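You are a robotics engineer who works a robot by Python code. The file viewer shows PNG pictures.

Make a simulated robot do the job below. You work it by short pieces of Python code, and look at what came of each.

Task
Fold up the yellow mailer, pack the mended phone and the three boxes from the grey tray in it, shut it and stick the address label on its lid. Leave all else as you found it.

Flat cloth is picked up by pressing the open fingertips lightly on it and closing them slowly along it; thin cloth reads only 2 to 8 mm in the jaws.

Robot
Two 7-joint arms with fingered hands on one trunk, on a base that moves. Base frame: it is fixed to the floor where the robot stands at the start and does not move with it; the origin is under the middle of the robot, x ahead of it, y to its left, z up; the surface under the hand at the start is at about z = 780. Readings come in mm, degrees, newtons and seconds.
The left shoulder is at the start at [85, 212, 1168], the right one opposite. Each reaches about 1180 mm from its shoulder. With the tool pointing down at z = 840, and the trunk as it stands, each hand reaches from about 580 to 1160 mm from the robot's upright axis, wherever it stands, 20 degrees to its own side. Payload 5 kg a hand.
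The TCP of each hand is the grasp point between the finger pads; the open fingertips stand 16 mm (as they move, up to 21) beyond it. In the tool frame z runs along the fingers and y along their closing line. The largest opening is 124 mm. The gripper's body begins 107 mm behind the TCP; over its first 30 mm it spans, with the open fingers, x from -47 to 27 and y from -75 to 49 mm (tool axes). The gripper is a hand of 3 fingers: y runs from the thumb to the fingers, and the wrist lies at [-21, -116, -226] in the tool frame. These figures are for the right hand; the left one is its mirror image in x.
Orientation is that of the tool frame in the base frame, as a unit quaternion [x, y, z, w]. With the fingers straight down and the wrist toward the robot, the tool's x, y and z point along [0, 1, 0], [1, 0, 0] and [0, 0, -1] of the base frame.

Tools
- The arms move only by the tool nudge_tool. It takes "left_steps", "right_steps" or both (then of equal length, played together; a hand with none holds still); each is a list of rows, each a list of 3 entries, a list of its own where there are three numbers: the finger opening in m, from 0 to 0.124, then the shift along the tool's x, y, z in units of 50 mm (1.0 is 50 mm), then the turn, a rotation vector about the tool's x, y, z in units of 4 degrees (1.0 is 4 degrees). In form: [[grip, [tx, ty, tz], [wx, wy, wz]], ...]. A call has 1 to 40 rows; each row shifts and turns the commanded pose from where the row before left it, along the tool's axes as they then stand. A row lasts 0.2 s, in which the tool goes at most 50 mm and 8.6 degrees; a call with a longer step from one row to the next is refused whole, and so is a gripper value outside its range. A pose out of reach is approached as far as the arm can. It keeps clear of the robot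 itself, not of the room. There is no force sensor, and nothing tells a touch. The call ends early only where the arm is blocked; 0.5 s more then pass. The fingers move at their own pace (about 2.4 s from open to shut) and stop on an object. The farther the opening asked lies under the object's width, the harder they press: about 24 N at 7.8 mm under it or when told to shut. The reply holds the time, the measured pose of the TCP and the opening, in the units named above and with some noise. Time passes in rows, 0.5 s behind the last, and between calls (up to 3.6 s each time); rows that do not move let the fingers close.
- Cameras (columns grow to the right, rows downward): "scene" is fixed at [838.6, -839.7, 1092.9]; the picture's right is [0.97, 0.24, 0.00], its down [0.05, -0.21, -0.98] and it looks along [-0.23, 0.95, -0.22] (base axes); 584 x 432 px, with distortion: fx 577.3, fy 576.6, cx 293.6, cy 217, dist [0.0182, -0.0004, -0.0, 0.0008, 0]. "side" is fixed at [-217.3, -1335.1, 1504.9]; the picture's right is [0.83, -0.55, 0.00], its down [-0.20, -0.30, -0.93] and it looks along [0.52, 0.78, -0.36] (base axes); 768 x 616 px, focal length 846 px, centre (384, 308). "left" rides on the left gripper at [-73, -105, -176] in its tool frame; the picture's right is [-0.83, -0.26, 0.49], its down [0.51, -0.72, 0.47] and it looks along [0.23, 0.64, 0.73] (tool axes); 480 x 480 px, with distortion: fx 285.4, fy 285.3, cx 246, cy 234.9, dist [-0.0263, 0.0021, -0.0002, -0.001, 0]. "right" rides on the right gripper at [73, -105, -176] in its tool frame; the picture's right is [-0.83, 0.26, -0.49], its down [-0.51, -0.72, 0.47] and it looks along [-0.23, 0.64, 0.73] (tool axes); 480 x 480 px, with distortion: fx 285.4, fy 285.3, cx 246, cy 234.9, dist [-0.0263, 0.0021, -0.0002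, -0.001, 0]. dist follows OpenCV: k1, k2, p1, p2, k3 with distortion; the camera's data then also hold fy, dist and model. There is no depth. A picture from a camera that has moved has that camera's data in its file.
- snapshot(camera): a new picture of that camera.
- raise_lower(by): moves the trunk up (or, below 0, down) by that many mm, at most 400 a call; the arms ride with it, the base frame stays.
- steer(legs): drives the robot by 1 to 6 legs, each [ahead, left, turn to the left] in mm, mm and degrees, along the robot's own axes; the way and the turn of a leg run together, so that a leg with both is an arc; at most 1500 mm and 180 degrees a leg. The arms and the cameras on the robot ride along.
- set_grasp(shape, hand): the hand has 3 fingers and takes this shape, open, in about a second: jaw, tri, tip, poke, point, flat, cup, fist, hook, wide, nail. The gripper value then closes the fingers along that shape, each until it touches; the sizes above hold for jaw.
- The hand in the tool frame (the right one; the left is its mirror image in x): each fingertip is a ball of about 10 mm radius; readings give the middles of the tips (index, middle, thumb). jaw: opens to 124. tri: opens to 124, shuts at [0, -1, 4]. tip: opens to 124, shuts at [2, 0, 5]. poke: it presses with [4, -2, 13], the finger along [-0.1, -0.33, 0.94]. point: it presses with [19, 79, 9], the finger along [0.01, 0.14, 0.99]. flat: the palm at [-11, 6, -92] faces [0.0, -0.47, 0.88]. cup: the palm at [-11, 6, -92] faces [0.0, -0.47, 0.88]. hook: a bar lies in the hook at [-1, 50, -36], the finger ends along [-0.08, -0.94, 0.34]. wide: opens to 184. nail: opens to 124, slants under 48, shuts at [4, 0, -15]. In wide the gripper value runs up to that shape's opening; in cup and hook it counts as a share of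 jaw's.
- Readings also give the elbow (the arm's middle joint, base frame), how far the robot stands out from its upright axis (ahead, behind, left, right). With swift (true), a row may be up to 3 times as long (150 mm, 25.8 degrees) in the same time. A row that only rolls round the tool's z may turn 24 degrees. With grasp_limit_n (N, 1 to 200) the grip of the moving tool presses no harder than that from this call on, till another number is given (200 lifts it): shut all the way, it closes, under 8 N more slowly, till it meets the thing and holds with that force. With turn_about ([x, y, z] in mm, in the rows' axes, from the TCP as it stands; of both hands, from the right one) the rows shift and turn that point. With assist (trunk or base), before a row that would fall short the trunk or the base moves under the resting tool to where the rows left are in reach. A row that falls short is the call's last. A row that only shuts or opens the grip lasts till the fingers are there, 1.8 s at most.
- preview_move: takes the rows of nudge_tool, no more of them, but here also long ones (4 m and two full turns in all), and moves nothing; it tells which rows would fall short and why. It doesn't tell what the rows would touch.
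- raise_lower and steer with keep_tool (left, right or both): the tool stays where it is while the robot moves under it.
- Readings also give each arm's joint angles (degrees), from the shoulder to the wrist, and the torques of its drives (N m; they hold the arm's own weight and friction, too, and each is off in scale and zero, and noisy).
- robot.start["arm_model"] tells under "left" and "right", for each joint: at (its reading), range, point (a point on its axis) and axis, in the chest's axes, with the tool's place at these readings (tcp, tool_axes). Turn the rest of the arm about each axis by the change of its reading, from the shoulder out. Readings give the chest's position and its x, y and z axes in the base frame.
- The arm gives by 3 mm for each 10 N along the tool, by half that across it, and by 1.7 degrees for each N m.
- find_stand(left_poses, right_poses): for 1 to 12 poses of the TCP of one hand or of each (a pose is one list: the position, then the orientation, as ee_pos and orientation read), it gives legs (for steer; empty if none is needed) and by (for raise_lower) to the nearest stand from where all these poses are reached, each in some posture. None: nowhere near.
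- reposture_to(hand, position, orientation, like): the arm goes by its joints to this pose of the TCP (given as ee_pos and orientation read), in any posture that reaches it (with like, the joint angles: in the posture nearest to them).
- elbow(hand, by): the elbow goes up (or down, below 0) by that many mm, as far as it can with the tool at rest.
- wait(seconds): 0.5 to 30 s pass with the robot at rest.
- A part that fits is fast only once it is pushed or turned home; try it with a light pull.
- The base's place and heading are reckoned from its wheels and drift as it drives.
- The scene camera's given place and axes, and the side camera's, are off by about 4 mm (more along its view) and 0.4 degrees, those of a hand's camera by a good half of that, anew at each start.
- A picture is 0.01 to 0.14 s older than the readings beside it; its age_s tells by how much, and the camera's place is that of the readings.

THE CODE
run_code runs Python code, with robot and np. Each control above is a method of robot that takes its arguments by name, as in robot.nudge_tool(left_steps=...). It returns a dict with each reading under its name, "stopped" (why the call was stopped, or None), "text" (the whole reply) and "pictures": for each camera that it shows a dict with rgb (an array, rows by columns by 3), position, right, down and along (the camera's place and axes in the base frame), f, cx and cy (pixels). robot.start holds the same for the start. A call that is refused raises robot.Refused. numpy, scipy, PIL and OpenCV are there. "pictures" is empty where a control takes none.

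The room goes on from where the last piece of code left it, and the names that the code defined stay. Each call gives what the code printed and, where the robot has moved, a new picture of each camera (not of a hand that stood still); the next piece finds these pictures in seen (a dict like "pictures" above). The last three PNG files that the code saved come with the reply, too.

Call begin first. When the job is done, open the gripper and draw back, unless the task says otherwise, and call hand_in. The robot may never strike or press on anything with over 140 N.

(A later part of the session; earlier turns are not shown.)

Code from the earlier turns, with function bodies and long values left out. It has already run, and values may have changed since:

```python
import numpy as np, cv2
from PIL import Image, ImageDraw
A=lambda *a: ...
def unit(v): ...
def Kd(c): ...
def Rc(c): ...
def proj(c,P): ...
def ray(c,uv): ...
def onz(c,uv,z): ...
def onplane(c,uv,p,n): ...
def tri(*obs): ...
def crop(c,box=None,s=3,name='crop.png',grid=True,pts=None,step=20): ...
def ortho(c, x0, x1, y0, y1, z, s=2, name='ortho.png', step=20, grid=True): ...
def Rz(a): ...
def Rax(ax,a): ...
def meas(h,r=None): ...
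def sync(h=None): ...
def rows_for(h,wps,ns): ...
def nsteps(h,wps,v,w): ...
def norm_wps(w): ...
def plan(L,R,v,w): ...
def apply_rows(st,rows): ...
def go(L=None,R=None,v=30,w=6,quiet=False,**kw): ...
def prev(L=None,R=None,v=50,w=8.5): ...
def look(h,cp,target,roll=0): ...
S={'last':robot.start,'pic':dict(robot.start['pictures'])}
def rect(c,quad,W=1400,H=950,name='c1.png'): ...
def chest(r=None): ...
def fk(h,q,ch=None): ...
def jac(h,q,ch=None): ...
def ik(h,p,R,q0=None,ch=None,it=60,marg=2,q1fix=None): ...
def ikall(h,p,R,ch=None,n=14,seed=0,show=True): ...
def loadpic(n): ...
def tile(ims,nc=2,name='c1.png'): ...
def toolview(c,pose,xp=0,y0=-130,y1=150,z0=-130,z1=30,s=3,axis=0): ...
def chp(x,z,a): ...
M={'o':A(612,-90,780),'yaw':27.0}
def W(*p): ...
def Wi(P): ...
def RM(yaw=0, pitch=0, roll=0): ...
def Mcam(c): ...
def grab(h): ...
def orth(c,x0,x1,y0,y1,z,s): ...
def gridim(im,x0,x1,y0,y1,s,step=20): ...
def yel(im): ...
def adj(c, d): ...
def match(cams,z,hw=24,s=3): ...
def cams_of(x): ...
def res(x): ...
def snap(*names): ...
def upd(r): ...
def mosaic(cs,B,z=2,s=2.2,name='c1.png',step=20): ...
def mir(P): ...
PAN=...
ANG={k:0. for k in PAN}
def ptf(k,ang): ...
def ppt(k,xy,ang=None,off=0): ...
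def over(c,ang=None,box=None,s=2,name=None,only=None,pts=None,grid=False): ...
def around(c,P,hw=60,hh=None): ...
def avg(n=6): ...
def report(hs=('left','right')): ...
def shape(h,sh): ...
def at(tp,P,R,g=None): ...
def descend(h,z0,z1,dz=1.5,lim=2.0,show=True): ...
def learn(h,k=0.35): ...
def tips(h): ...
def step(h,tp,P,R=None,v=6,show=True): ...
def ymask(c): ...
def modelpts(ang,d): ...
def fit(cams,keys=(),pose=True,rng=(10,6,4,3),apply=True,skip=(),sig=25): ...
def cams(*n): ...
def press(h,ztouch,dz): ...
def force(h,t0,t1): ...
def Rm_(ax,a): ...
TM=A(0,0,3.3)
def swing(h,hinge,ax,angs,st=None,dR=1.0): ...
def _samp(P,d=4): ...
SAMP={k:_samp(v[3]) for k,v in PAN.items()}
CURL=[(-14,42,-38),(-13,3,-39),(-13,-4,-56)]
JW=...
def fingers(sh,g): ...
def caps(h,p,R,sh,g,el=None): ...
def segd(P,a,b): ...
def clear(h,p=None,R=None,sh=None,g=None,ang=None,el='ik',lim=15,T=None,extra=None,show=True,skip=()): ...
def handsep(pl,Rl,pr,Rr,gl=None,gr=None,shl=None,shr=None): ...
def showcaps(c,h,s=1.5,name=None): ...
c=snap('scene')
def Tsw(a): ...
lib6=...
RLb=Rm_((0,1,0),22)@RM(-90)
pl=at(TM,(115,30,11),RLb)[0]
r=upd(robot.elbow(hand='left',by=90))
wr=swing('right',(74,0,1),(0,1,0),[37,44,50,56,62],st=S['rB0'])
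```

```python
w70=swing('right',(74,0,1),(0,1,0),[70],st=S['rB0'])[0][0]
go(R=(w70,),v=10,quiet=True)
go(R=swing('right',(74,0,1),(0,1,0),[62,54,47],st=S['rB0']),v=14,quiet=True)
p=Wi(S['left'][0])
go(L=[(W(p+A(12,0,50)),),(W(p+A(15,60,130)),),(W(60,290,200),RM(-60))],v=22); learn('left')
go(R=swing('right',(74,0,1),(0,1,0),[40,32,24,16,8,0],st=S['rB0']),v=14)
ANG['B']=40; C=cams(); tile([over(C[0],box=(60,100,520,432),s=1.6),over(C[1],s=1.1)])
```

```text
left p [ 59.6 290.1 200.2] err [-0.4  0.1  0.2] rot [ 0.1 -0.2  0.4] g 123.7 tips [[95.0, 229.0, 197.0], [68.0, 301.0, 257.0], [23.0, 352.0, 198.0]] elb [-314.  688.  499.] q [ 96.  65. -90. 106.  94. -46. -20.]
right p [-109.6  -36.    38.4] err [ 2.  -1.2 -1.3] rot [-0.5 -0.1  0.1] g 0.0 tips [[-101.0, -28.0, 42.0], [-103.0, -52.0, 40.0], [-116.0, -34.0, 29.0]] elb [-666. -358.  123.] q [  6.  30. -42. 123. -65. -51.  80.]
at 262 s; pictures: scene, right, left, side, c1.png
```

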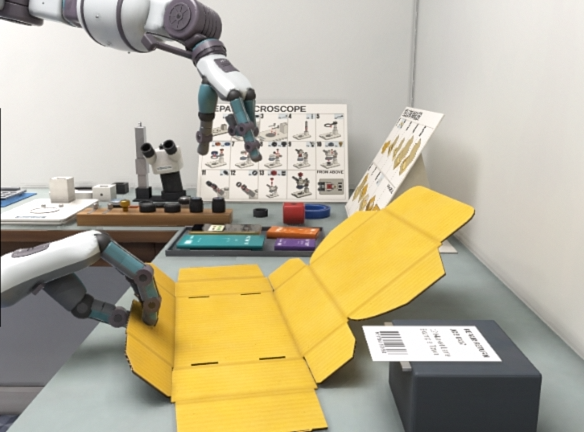

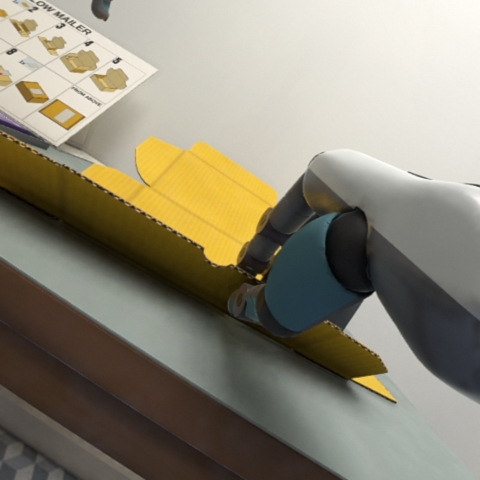

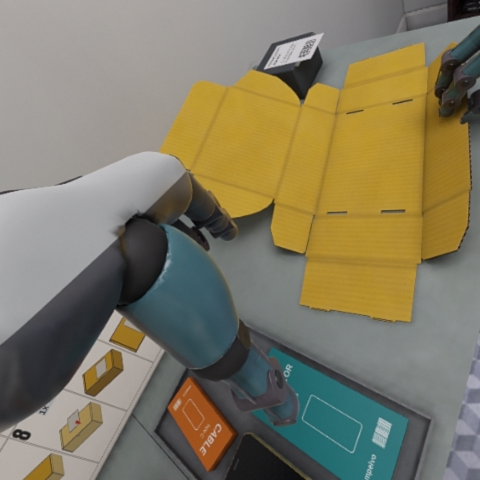

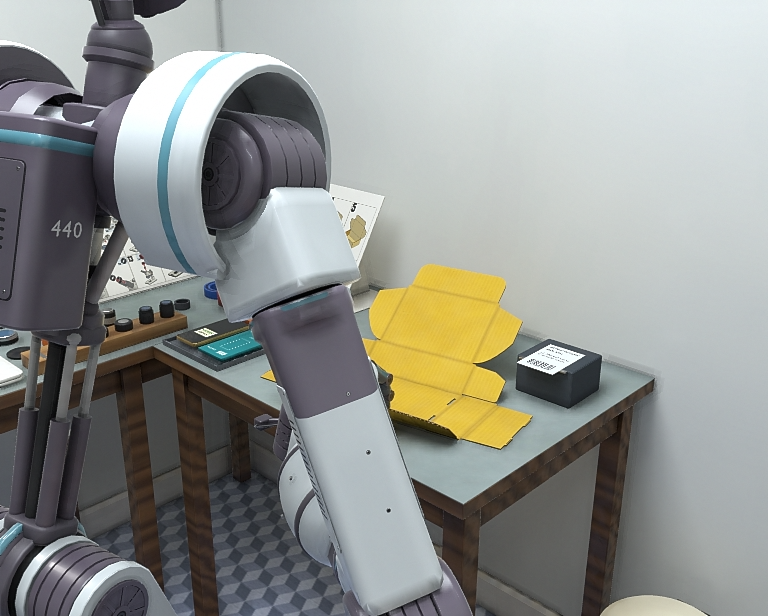

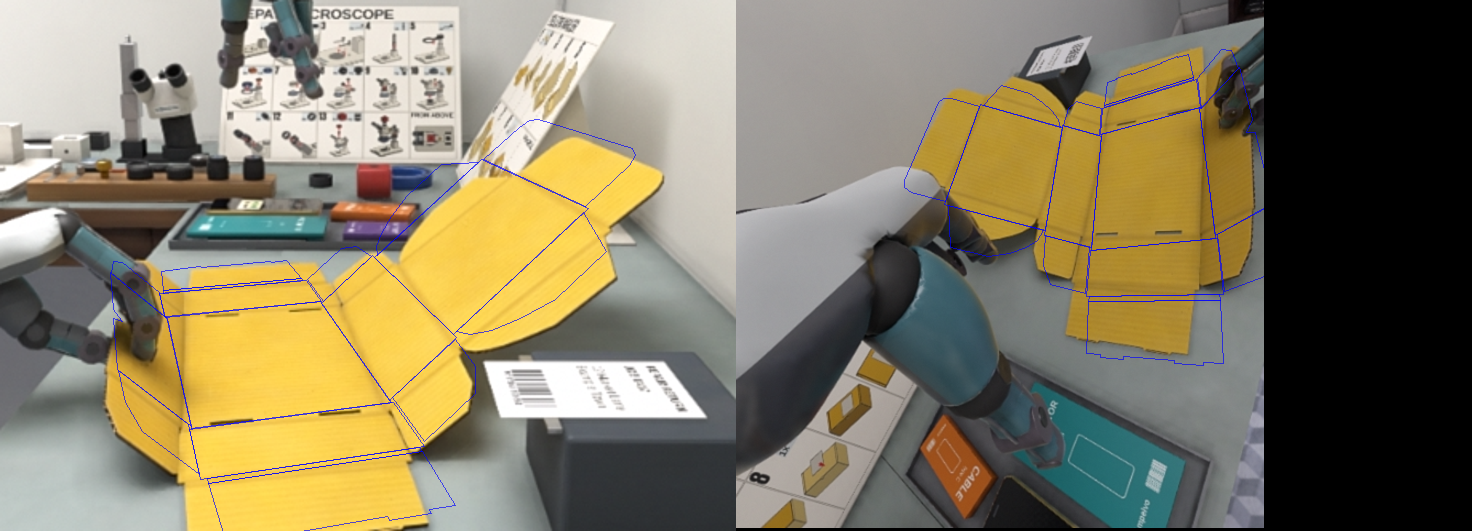

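```python
M['o']=W(2,-8,0); M['yaw']-=7; ANG.update(B=38,lid=-3,F=47)
fit(C,['B','lid','F','T'],rng=(14,10,6,4,3)); print(M)
def frame(z,y):
    z=unit(z); y=A(y); y=unit(y-z*(y@z)); return Rz(M['yaw'])@np.c_[np.cross(y,z),y,z]
TJ=A(0,0,4)
for yaw,pi,lean,P in ((70,10,25,(-25,-60,14)),(45,15,10,(-25,-70,14)),(20,25,0,(-25,-70,14))):
    Rh=Rm_((0,1,0),-lean)@RM(yaw,pi); ph=at(TJ,P,Rh)[0]
    clear('right',ph,Rh,'jaw',0,ang={'B':115,'lid':10,'F':45},lim=25)
IXL=A(-8,50,5)
def pushB(th,rho=115,Y=108):
    t=np.radians(th); roll=np.interp(th,[35,100],[28,0]); n=A(np.sin(t),0,-np.cos(t))
    R=frame((0,-np.cos(np.radians(8)),-np.sin(np.radians(8))),(np.cos(np.radians(roll)),0,-np.sin(np.radians(roll))))
    return at(IXL,A(74+rho*np.cos(t),Y,1+rho*np.sin(t))+n*11,R)[:2]
for th in (30,37,60,90,116):
    p,R=pushB(th); clear('left',p,R,'jaw',.082,ang={'B':max(th,37),'lid':0},lim=25); print(ik('left',p,R)[0].round(0),Wi(ik('left',p,R)[2]))
```

```text
fit d [ 1.9 -3.6  1.2] {'B': (39.9, 0), 'lid': (-4.2, 1), 'F': (45.4, 27), 'T': (2.9, 53)} n 386 inl 0.83
{'o': array([ 585.9, -141.4,  780. ]), 'yaw': np.float64(24.700961945802856)}
right [-27. -61.  17.] palm-lid:19 th1-base:20 th2-base:-1 ix1-base:20 ix2-base:1 md1-base:24 md2-base:11 
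right [-26. -71.  18.] palm-lid:12 palm-lid:-4 th1-base:21 th2-base:-1 ix0-lid:22 ix1-base:24 ix2-base:4 md0-lid:4 md1-base:21 md2-base:7 
right [-27. -71.  18.] palm-lid:7 palm-lid:-0 th0-F:16 th1-base:20 th2-base:-2 ix0-lid:16 ix2-base:5 md0-lid:6 md1-base:20 md2-base:5 
left [131. 111.  66.] palm-table:23 ix0-DL:11 ix1-DL:13 ix2-DL:14 md0-table:12 md1-table:12 md2-DL:24 
[ 67.  43. -79.  80. 146. -16.  19.] [-324.1  546.5  309.6]
left [124. 111.  77.] ix0-DL:-2 ix1-DL:-1 ix2-DL:1 md0-DL:24 md1-DL:22 md2-DL:11 
[ 68.  44. -80.  83. 145. -15.  19.] [-328.6  554.7  315.5]
left [ 91. 112. 103.] ix0-DL:0 ix1-DL:2 ix2-DL:1 md0-DL:23 md1-DL:18 md2-DL:6 
[ 61.  47. -72.  89. 151. -13.   3.] [-367.4  572.2  298.8]
left [ 35. 114. 112.] palm-DL:24 ix0-DL:4 ix1-DL:6 ix2-DL:1 md0-DL:22 md1-DL:13 md2-DL:-1 
[ 47.  49. -59.  96. 161. -15. -23.] [-431.2  579.8  260.5]
left [-17. 114. 102.] palm-DL:24 ix0-DL:7 ix1-DL:7 ix2-DL:1 md0-DL:19 md1-DL:4 md2-DL:-9 
[ 38.  49. -52. 100. 162. -16. -32.] [-481.2  582.3  239.2]
at 262 s; pictures: none, as the robot has not moved
```

```python
go(R=(None,None,0.025),quiet=True,grasp_limit_n=200)
p,R,_=S['right']; go(R=[(p-R[:,2]*50,R),(W(-130,-70,130),RM(20,20))],v=20,quiet=True); learn('right')
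Rh=Rm_((0,1,0),-25)@RM(70,10)
go(R=[at(TJ,(-40,-62,110),Rh,0.004),at(TJ,(-25,-62,40),Rh)],v=25,quiet=True); learn('right')
C=cams(); fit(C,['B','lid','F','T'],rng=(8,6,4,3))
press('right',17.5,6)
shape('left','jaw')
def pushB(th,rho=None,Y=108):
    rho=rho or np.interp(th,[37,100],[140,108])
    t=np.radians(th); roll=np.interp(th,[35,105],[30,-8]); n=A(np.sin(t),0,-np.cos(t))
    R=frame((0,-np.cos(np.radians(10)),-np.sin(np.radians(10))),(np.cos(np.radians(roll)),0,-np.sin(np.radians(roll))))
    return at(IXL,A(74+rho*np.cos(t),Y,1+rho*np.sin(t))+n*11,R)[:2]
p,R=pushB(30); wl=[(W(130,240,170),R,0.082),(W(Wi(p)+A(0,90,0)),R),(p,R)]+[pushB(t) for t in range(40,118,8)]
prev(L=wl); print(Wi(p))
C=cams(); tile([over(C[0],box=(60,100,520,432),s=1.6),over(C[1],s=1.1)])
```

```text
fit d [ 0.5  0.1 -0. ] {'B': (39.7, 0), 'lid': (-3.8, 2), 'F': (43.6, 48), 'T': (1.5, 35)} n 425 inl 0.76
right p [-29.5 -64.4  21.7] err [-2.5 -1.6 10.2] rot [-0.4 -0.5 -0. ] g 4.3 tips [[-31.0, -51.0, 18.0], [-11.0, -59.0, 28.0], [-29.0, -74.0, 18.0]] elb [-385. -563.  313.] q [ 52.  57. -70. 114.  34. -18.  -8.]
 force~ [-5.6 -4.6 17.6] [[7.9, 11.3, 4.4], [-16.3, 10.9, 4.7], [-2.4, -9.9, 2.2]]
every row is in reach
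left fingertips at the last pose, as now bent (base frame): [[598.0, -17.0, 889.0], [593.0, -15.0, 865.0], [468.0, -69.0, 862.0]]
[153.3 109.8  79.8]
at 272 s; pictures: scene, right, left, side, c1.png
```

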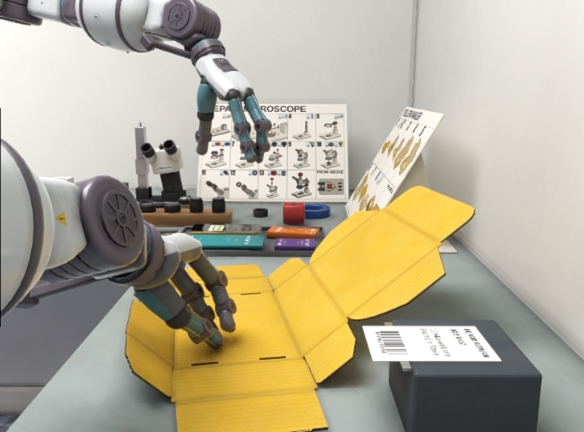

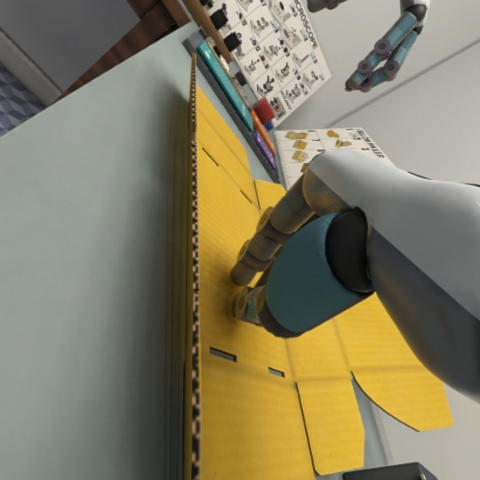

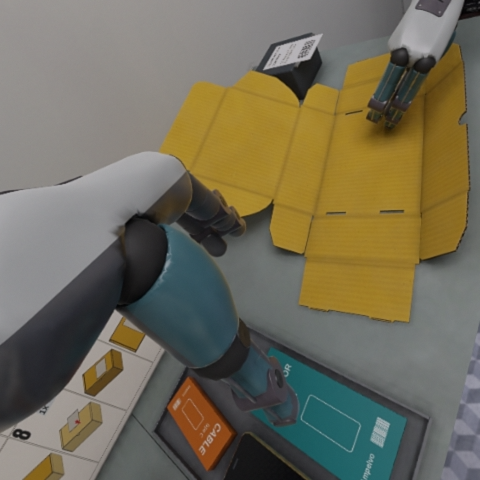

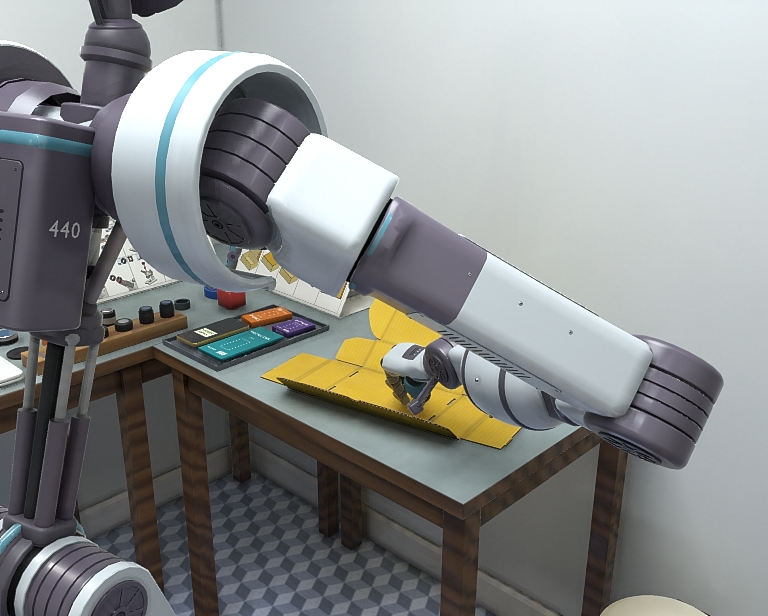

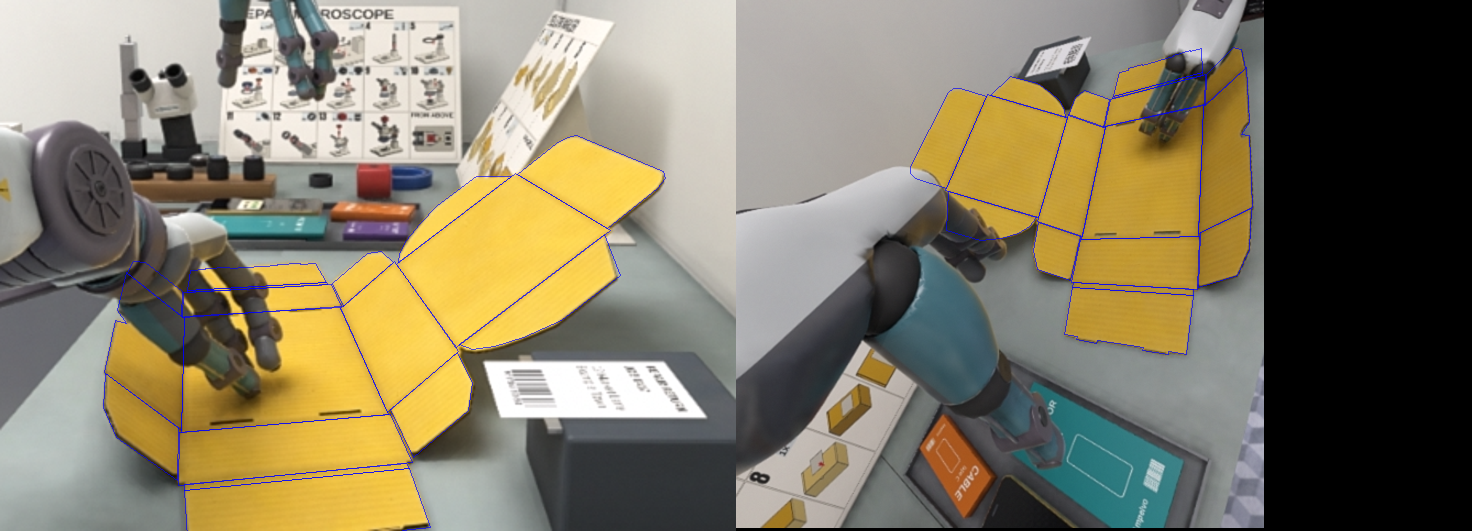

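```python
go(R=(S['right'][0]+A(0,0,3),),quiet=True)
p,R=pushB(30)
go(L=[(W(130,240,170),R,0.082)],v=25); learn('left')
go(L=[(W(Wi(p)+A(0,90,12)),R),(W(Wi(p)+A(0,60,0)),R),(p,R)],v=15); clear('left')
```

```text
left p [129.8 238.5 171.3] err [-0.2 -1.5  1.3] rot [ 0.2 -0.2 -0.1] g 81.2 tips [[177.0, 236.0, 153.0], [166.0, 241.0, 133.0], [84.0, 230.0, 196.0]] elb [-368.  621.  390.] q [ 75.  56. -79.  86. 140. -26.  31.]
left p [152.2 109.1  80.9] err [-1.1 -0.7  1.1] rot [-0.3  0.2  0.2] g 81.2 tips [[200.0, 107.0, 63.0], [189.0, 111.0, 43.0], [107.0, 100.0, 106.0]] elb [-303.  542.  328.] q [ 72.  42. -82.  79. 138. -17.  30.]
left [153. 110.  80.] ix0-DL:11
at 280 s; pictures: scene, left, side
```

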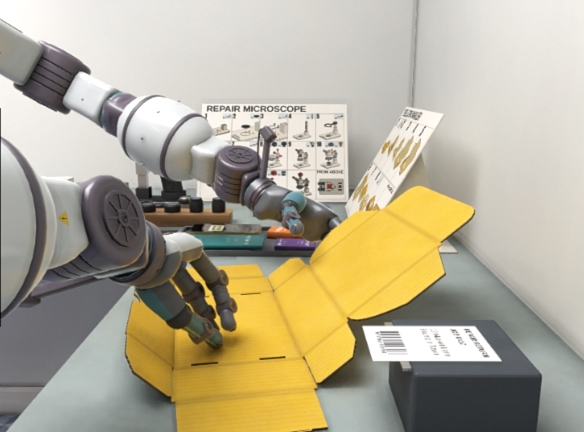

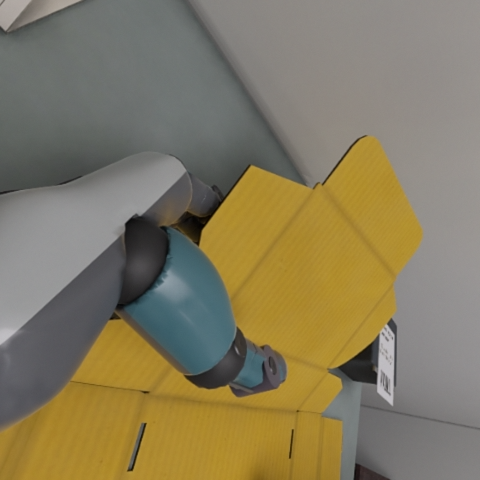

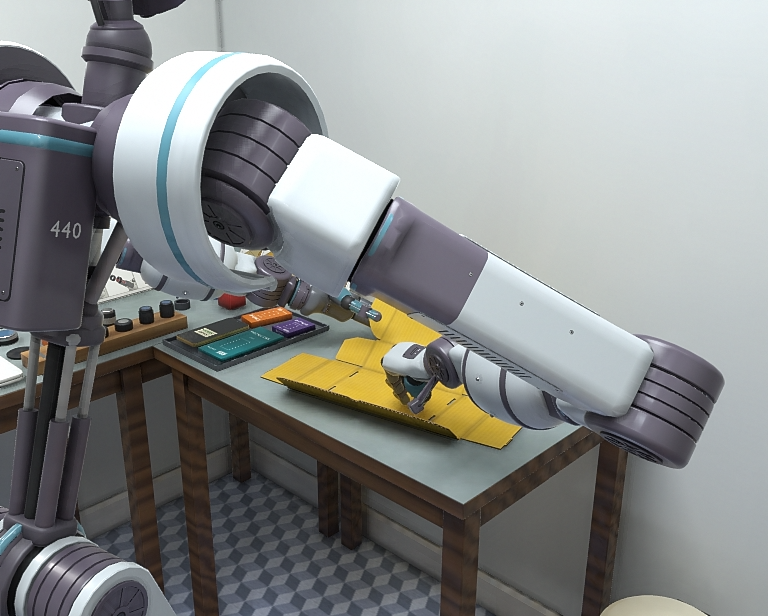

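```python
go(L=[pushB(t) for t in range(36,101,8)],v=14)
ANG.update(B=97,lid=6); C=cams(); fit(C,['B','lid','T','DL'],rng=(14,10,6,4,3))
tile([over(C[0],box=(60,40,420,432),s=1.6),over(C[1],s=1.3)])
```

```text
left p [ 17.  114.5  99. ] err [ 0.  -0.6  1.2] rot [-0.   0.1  0.3] g 81.5 tips [[65.0, 107.0, 112.0], [70.0, 111.0, 87.0], [-35.0, 111.0, 94.0]] elb [-485.  534.  191.] q [ 33.  41. -39.  95. 137. -23. -18.]
fit d [-0.5  1.3  0.3] {'B': (97.8, 1), 'lid': (4.7, 4), 'T': (-0.6, 66), 'DL': (3.7, 62)} n 426 inl 0.68
at 284 s; pictures: scene, left, side, c1.png
```

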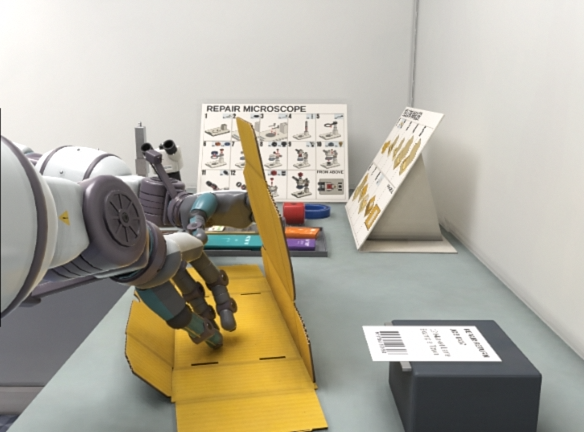

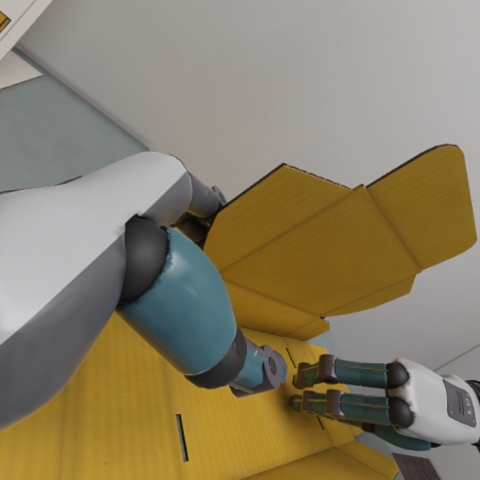

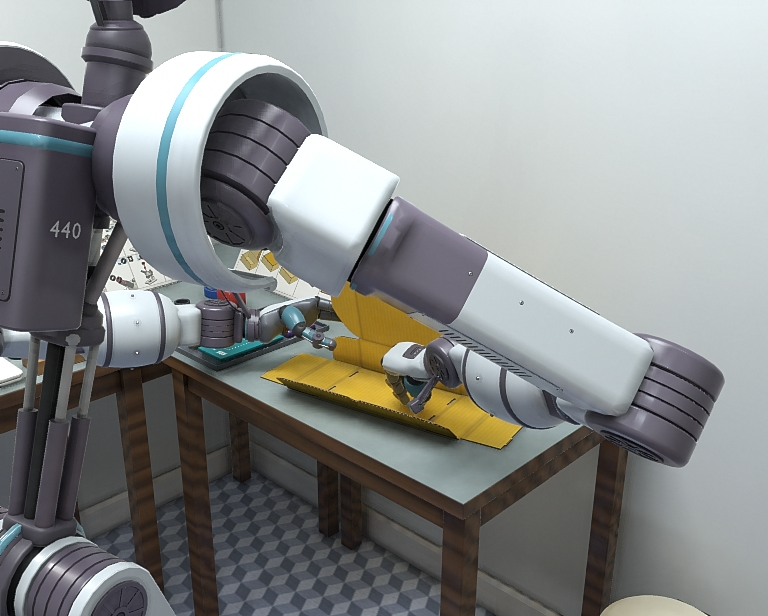

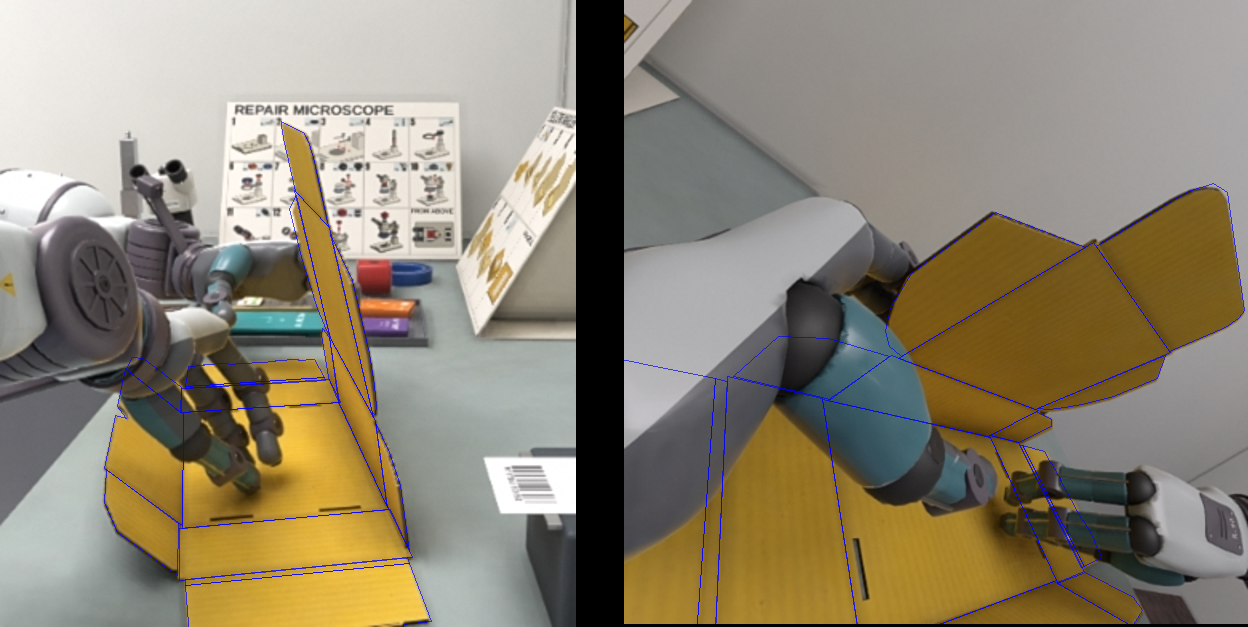

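```python
go(L=[pushB(t) for t in (105,110,115)],v=10,quiet=True)
ANG.update(B=113,lid=4); C=cams('scene','left'); fit(C,['B','lid','T','DL'],rng=(10,6,4,3))
go(L=[pushB(t) for t in (105,95,85,78)],v=10,quiet=True)
ANG.update(B=91,lid=0,DL=0); C=cams(); fit(C,['B','lid','T','DL'],rng=(14,10,6,4,3))
tile([over(C[0],box=(60,40,420,432),s=1.6),over(C[1],s=1.3)])
```

```text
fit d [ 0.8 -4.9 -0.2] {'B': (112.4, 41), 'lid': (10.7, 28), 'T': (0.4, 31), 'DL': (4.6, 52)} n 372 inl 0.74
fit d [-0.4  4.   0.3] {'B': (78.8, 0), 'lid': (0.9, 2), 'T': (-0.2, 68), 'DL': (3.1, 53)} n 395 inl 0.7
at 288 s; pictures: scene, left, side, c1.png
```

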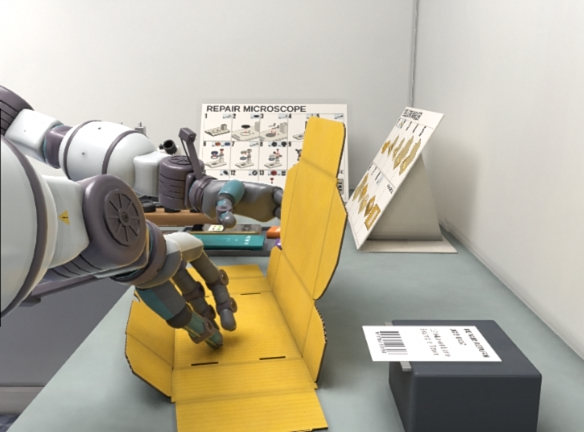

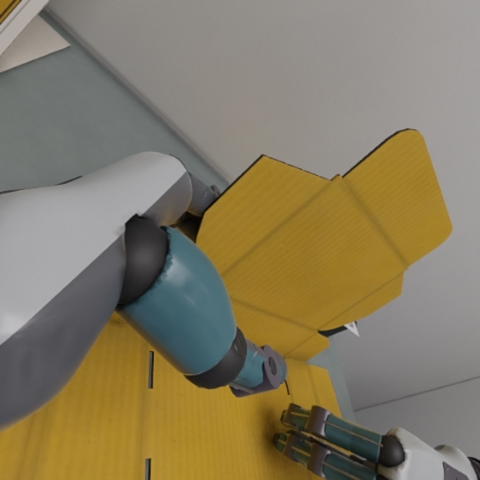

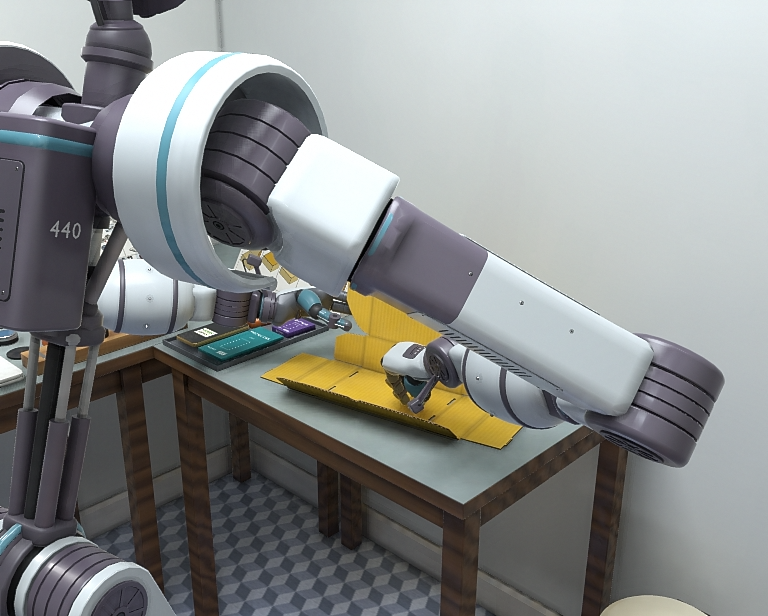

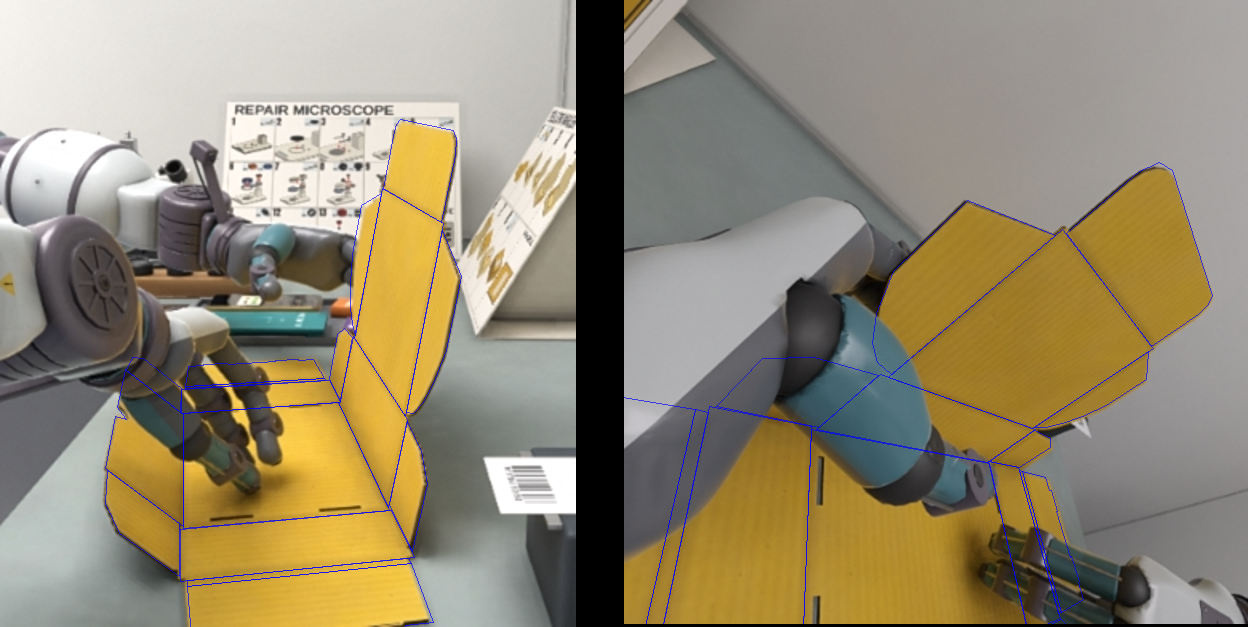

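```python
go(L=[pushB(t,115) for t in (70,63)],v=10,quiet=True); upd(robot.wait(seconds=1))
ANG.update(B=75,lid=0,DL=0); C=cams(); fit(C,['B','lid','T','DL'],rng=(14,10,6,4,3))
for b in (125,135,140): clear('right',ang={'B':b,'lid':12},lim=30)
```

```text
fit d [-0.1  0.1 -0. ] {'B': (74.9, 0), 'lid': (-0.2, 1), 'T': (-0.2, 53), 'DL': (2.7, 52)} n 383 inl 0.69
right [-27. -63.  14.] palm-lid:9 palm-lid:-12 wrist-DR:23 th0-F:27 th1-base:17 th2-base:-4 ix0-lid:21 ix1-base:17 ix2-base:-1 md0-lid:-2 md1-lid:19 md2-base:8 
right [-27. -63.  14.] palm-T:-24 palm-lid:-7 wrist-DR:15 th0-DR:-6 th1-base:17 th2-base:-4 ix0-lid:-10 ix1-base:17 ix2-base:-1 md0-lid:-12 md1-lid:-1 md2-base:8 
right [-27. -63.  14.] palm-lid:-11 palm-lid:7 wrist-DR:20 th0-DR:-19 th1-DR:15 th2-base:-4 ix0-lid:-11 ix1-lid:8 ix2-base:-1 md0-lid:-12 md1-lid:-10 md2-base:8
at 291 s; pictures: scene, left, side
```

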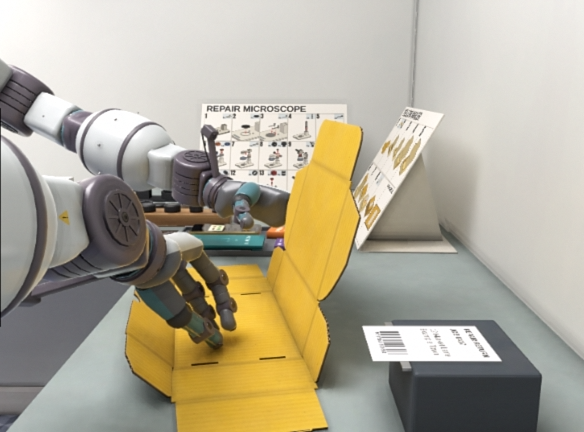

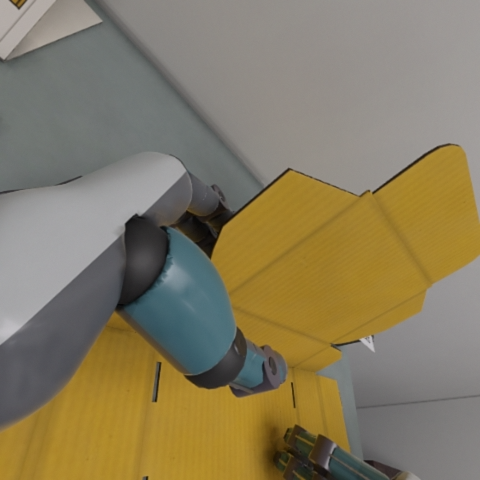

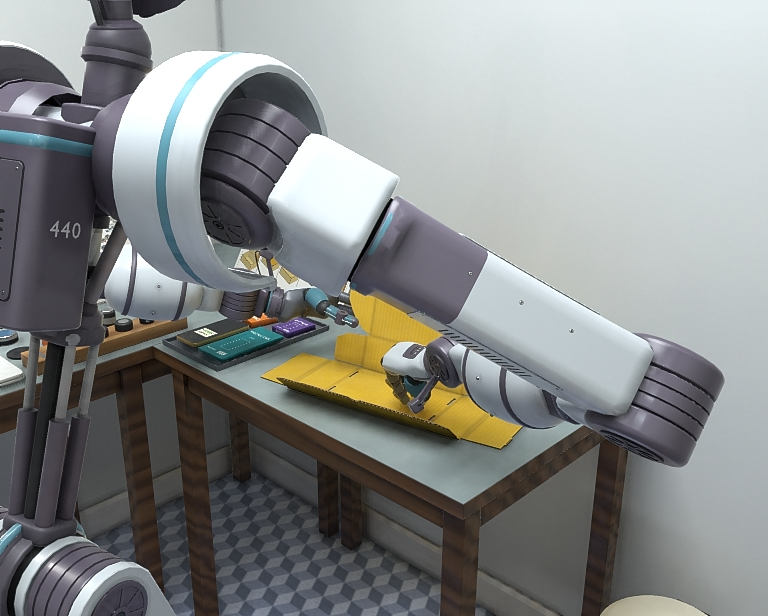

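```python
MDL=A(16,50,4)
def pushB2(th,rho=88,Y=104):
    t=np.radians(th); n=A(np.sin(t),0,-np.cos(t))
    R=frame((0,-np.cos(np.radians(12)),-np.sin(np.radians(12))),(1,0,0))
    return at(MDL,A(74+rho*np.cos(t),Y,1+rho*np.sin(t))+n*11,R)[:2]
p,R=pushB2(133); clear('left',p,R,'jaw',.082,ang={'B':133,'lid':0},lim=25); print(handsep(p,R,*S['right'][:2]))
go(L=[pushB(72),pushB(85),pushB2(95),pushB2(105),pushB2(115),pushB2(122),pushB2(128)],v=10)
ANG.update(B=127,lid=3,DL=3); C=cams(); fit(C,['B','lid','T','DL'],rng=(14,10,6,4,3),pose=False)
tile([over(C[0],box=(60,100,420,432),s=1.8),over(C[1],s=1.25)])
```

```text
left [-28. 105.  89.] th0-DL:18 ix1-DL:24 ix2-lid:17 md1-DL:13 md2-DL:0 
(110, 'th2', 'palm')
left p [-23.5 102.8  94.5] err [-2.  -1.8  0.9] rot [-0.2 -0.3  0.3] g 82.7 tips [[27.0, 96.0, 102.0], [26.0, 102.0, 78.0], [-76.0, 99.0, 94.0]] elb [-495.  573.  221.] q [ 33.  47. -46. 102. 135. -14. -11.]
fit d [ 0.  0. -0.] {'B': (125.1, 12), 'lid': (3.1, 4), 'T': (1.2, 26), 'DL': (2.7, 40)} n 400 inl 0.6
at 294 s; pictures: scene, left, side, c1.png
```

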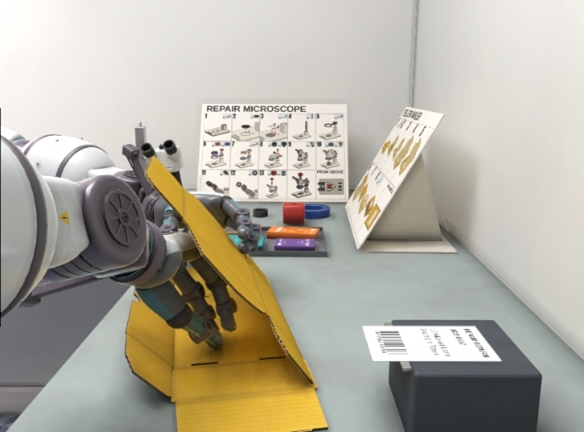

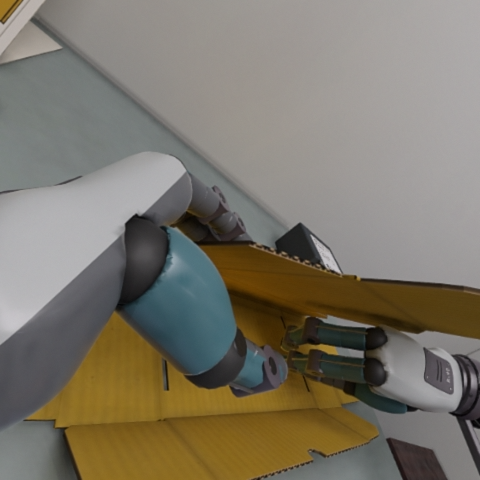

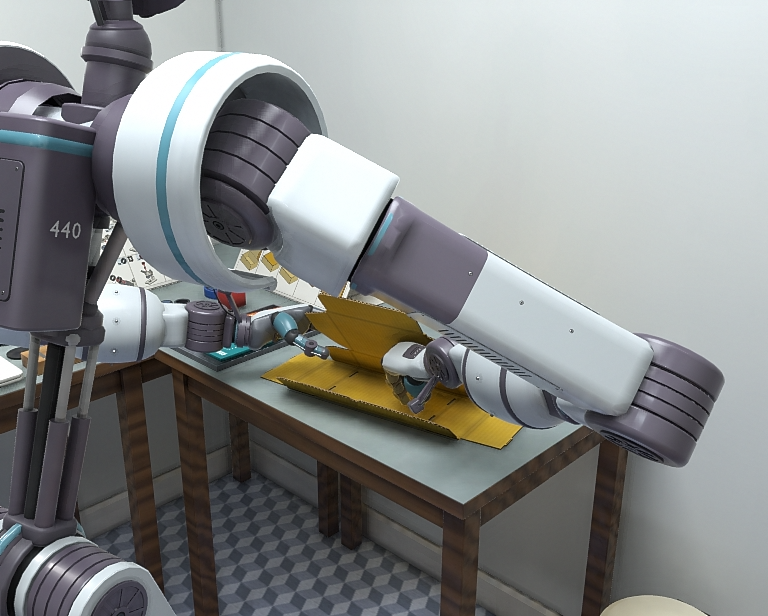

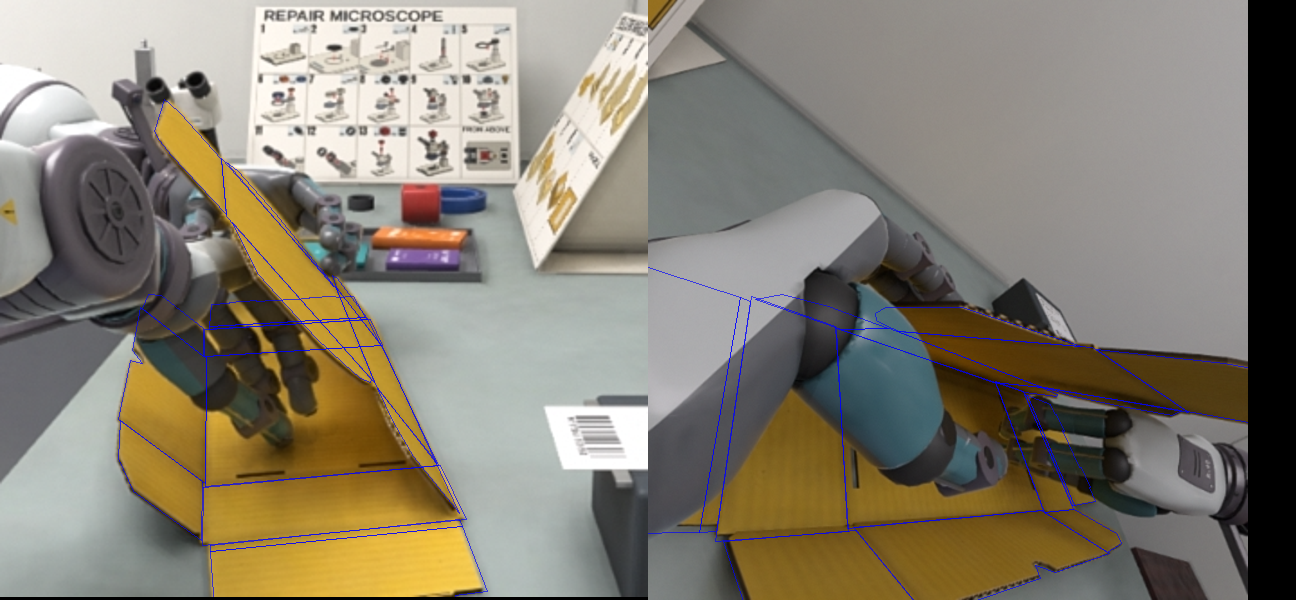

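```python
go(L=[pushB2(131),pushB2(134)],v=6,quiet=True); upd(robot.wait(seconds=1))
ANG.update(B=132,lid=-1,DL=3); C=cams(); fit(C,['B','lid','T','DL'],rng=(10,6,4,3),pose=False)
go(L=[pushB2(t) for t in (120,105,92,80)]+[pushB(70,115)],v=12,quiet=True); upd(robot.wait(seconds=1))
ANG.update(B=88,lid=0,DL=3); C=cams(); fit(C,['B','lid','T','DL'],rng=(14,10,6,4,3))
```

```text
fit d [-0. -0. -0.] {'B': (131.6, 13), 'lid': (-2.5, 3), 'T': (1.9, 30), 'DL': (2.0, 27)} n 380 inl 0.59
fit d [-0.1  1.7 -0.1] {'B': (94.3, 0), 'lid': (1.2, 3), 'T': (0.7, 42), 'DL': (2.5, 60)} n 372 inl 0.75
at 300 s; pictures: scene, left, side
```

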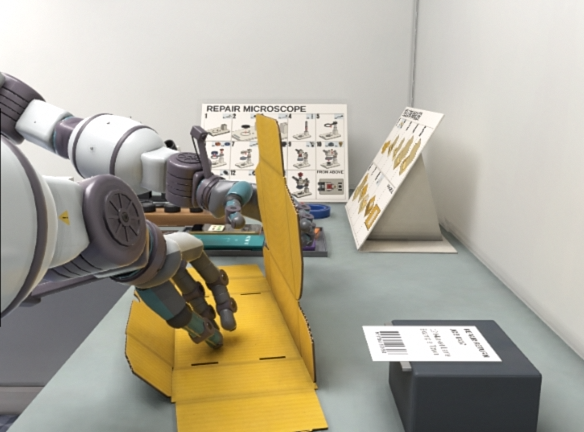

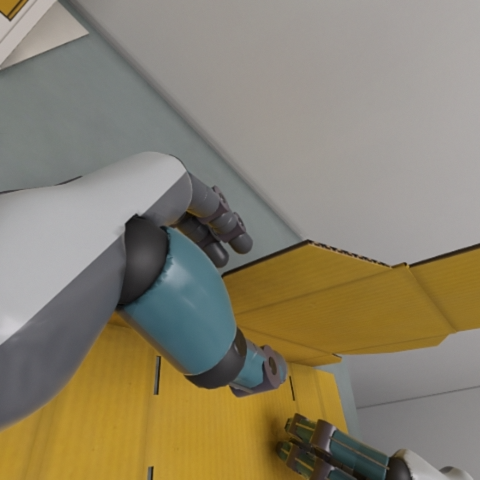

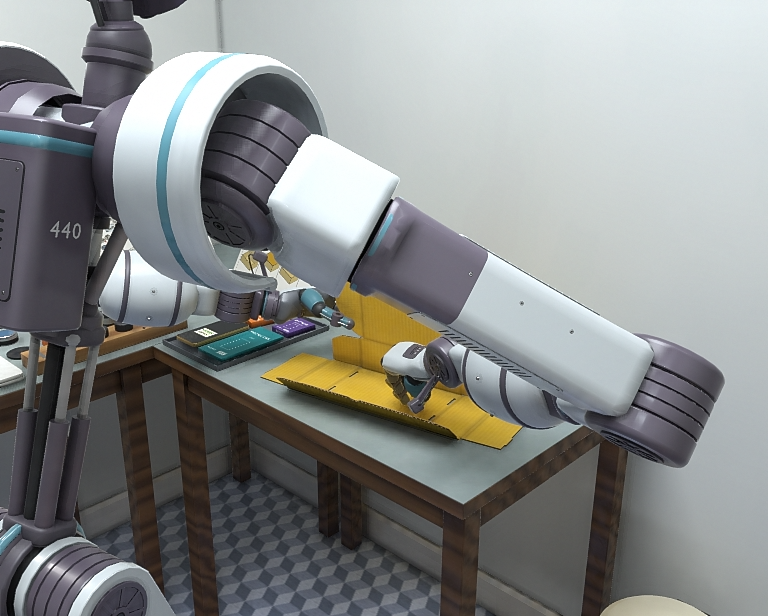

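```python
MD6=A(16,39,4); TH6=A(0,-41,4)
def twist(phi,X=87.5,z=62):
    f=np.radians(phi); R=frame((0,-np.cos(np.radians(10)),-np.sin(np.radians(10))),(np.cos(f),0,-np.sin(f)))
    return at(MD6,(X,100,z),R)[:2]
q=None
for phi in (15,30,45,60,70,80,90,100):
    p,R=twist(phi); t=Wi(p+R@TH6); d=np.hypot(t[0]-74,t[2]-70); lam=np.degrees(np.arctan2(t[0]-74,t[2]-70)+np.arcsin(12/d))
    q,e,el=ik('left',p,R,q); print(phi,t,'lean',round(lam,1),q.round(0),round(e,1),Wi(el).round(0))
    clear('left',p,R,'jaw',.06,ang={'B':90,'lid':-max(lam,0)},el=el,lim=12)
```

```text
15 [14.2 93.8 97.3] lean -54.9 [ 54.  48. -66.  94. 136. -11.  11.] 0.0 [-398.  575.  274.]
left [ 54. 100.  88.] ix2-lid:9 md2-B:3 
30 [ 25.9  90.7 114.6] lean -36.6 [ 76.  51. -93.  96. 138.  -5.  33.] 0.1 [-334.  592.  368.]
left [62. 98. 95.] md2-B:3 
45 [ 41.7  88.3 128.5] lean -18.5 [  94.   48. -113.   96.  146.   -6.   48.] 0.0 [-281.  579.  447.]
left [ 71.  97. 101.] md2-B:3 
60 [ 60.8  86.6 137.9] lean -1.0 [ 104.   43. -125.   93.  153.  -12.   60.] 0.0 [-243.  553.  500.]
left [ 82.  97. 104.] th0-DL:-7 th1-DL:4 th2-lid:1 md0-eBL:10 md1-eBL:11 md2-B:3 
70 [ 74.8  86.  141.4] lean 10.3 [ 108.   40. -129.   90.  158.  -19.   67.] 0.1 [-225.  533.  523.]
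left [ 89.  97. 104.] th0-DL:-6 th1-DL:4 th2-lid:0 md0-eBL:7 md1-eBL:8 md2-B:3 
80 [ 89.1  85.8 142.3] lean 21.2 [ 110.   36. -132.   86.  161.  -27.   74.] 0.0 [-209.  513.  537.]
left [ 96.  97. 103.] th0-DL:-3 th1-DL:5 th2-lid:0 md0-eBL:3 md1-eBL:5 md2-B:3 
90 [103.5  86.1 140.8] lean 31.6 [ 110.   34. -132.   82.  162.  -35.   83.] 0.0 [-198.  496.  536.]
left [103.  97. 101.] th0-DL:-1 th1-DL:6 th2-lid:0 md0-eBL:0 md1-eBL:2 md2-B:3 
100 [117.3  86.8 136.8] lean 41.7 [ 108.   32. -131.   76.  162.  -45.   91.] 0.0 [-189.  482.  525.]
left [110.  98.  98.] th0-DL:1 th1-DL:7 th2-lid:0 md0-eBL:-5 md1-eBL:-4 md2-eBL:-1
at 300 s; pictures: none, as the robot has not moved
```

```python
def twist(phi,X=87.,z=60,Y=105,tilt=16):
    f=np.radians(phi); R=frame((0,-np.cos(np.radians(tilt)),-np.sin(np.radians(tilt))),(np.cos(f),0,-np.sin(f)))
    return at(MD6,(X,Y,z),R)[:2]
wl=[twist(15,95,75)+(0.06,),twist(30,90,65)]+[twist(f) for f in (45,55,65,75,85)]
clear('left',*twist(85),'jaw',.06,ang={'B':90,'lid':-26},lim=12)
go(L=wl,v=12,w=4)
ANG.update(B=90,lid=-25,DL=0); C=cams(); fit(C,['B','lid','T','DL'],rng=(14,10,6,4,3),pose=False)
a=over(C[0],box=(160,80,460,432),s=1.8)
go(L=[twist(f) for f in (70,55)]+[twist(45,100,62)],v=12,w=4); upd(robot.wait(seconds=1))
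ANG.update(B=92,lid=-10,DL=0); C=cams(); fit(C,['B','lid','T','DL'],rng=(14,10,6,4,3),pose=False)
tile([a,over(C[0],box=(160,80,460,432),s=1.8)])
```

```text
left [ 99.  98. 100.] th0-DL:-0 th1-DL:5 th2-lid:-2 md0-eBL:2 md1-eBL:3 md2-B:2 
left p [100.   97.9  99.9] err [0.6 0.1 0.1] rot [ 0.1 -0.7  0. ] g 61.0 tips [[113.0, 104.0, 62.0], [89.0, 105.0, 57.0], [94.0, 83.0, 138.0]] elb [-205.  512.  533.] q [ 109.   37. -128.   86.  140.  -31.   96.]
fit d [-0. -0.  0.] {'B': (82.5, 5), 'lid': (-12.5, 23), 'T': (2.7, 33), 'DL': (-2.2, 20)} n 455 inl 0.67
left p [ 82.7  98.1 100.2] err [-0.2 -0.1  0. ] rot [-0.  -0.1  0.1] g 59.3 tips [[118.0, 99.0, 79.0], [101.0, 104.0, 62.0], [53.0, 87.0, 126.0]] elb [-252.  563.  490.] q [ 101.   44. -122.   96.  117.   -3.   79.]
fit d [-0. -0.  0.] {'B': (91.1, 0), 'lid': (-7.0, 1), 'T': (4.1, 30), 'DL': (-0.8, 44)} n 357 inl 0.59
at 308 s; pictures: scene, left, side, c1.png
```

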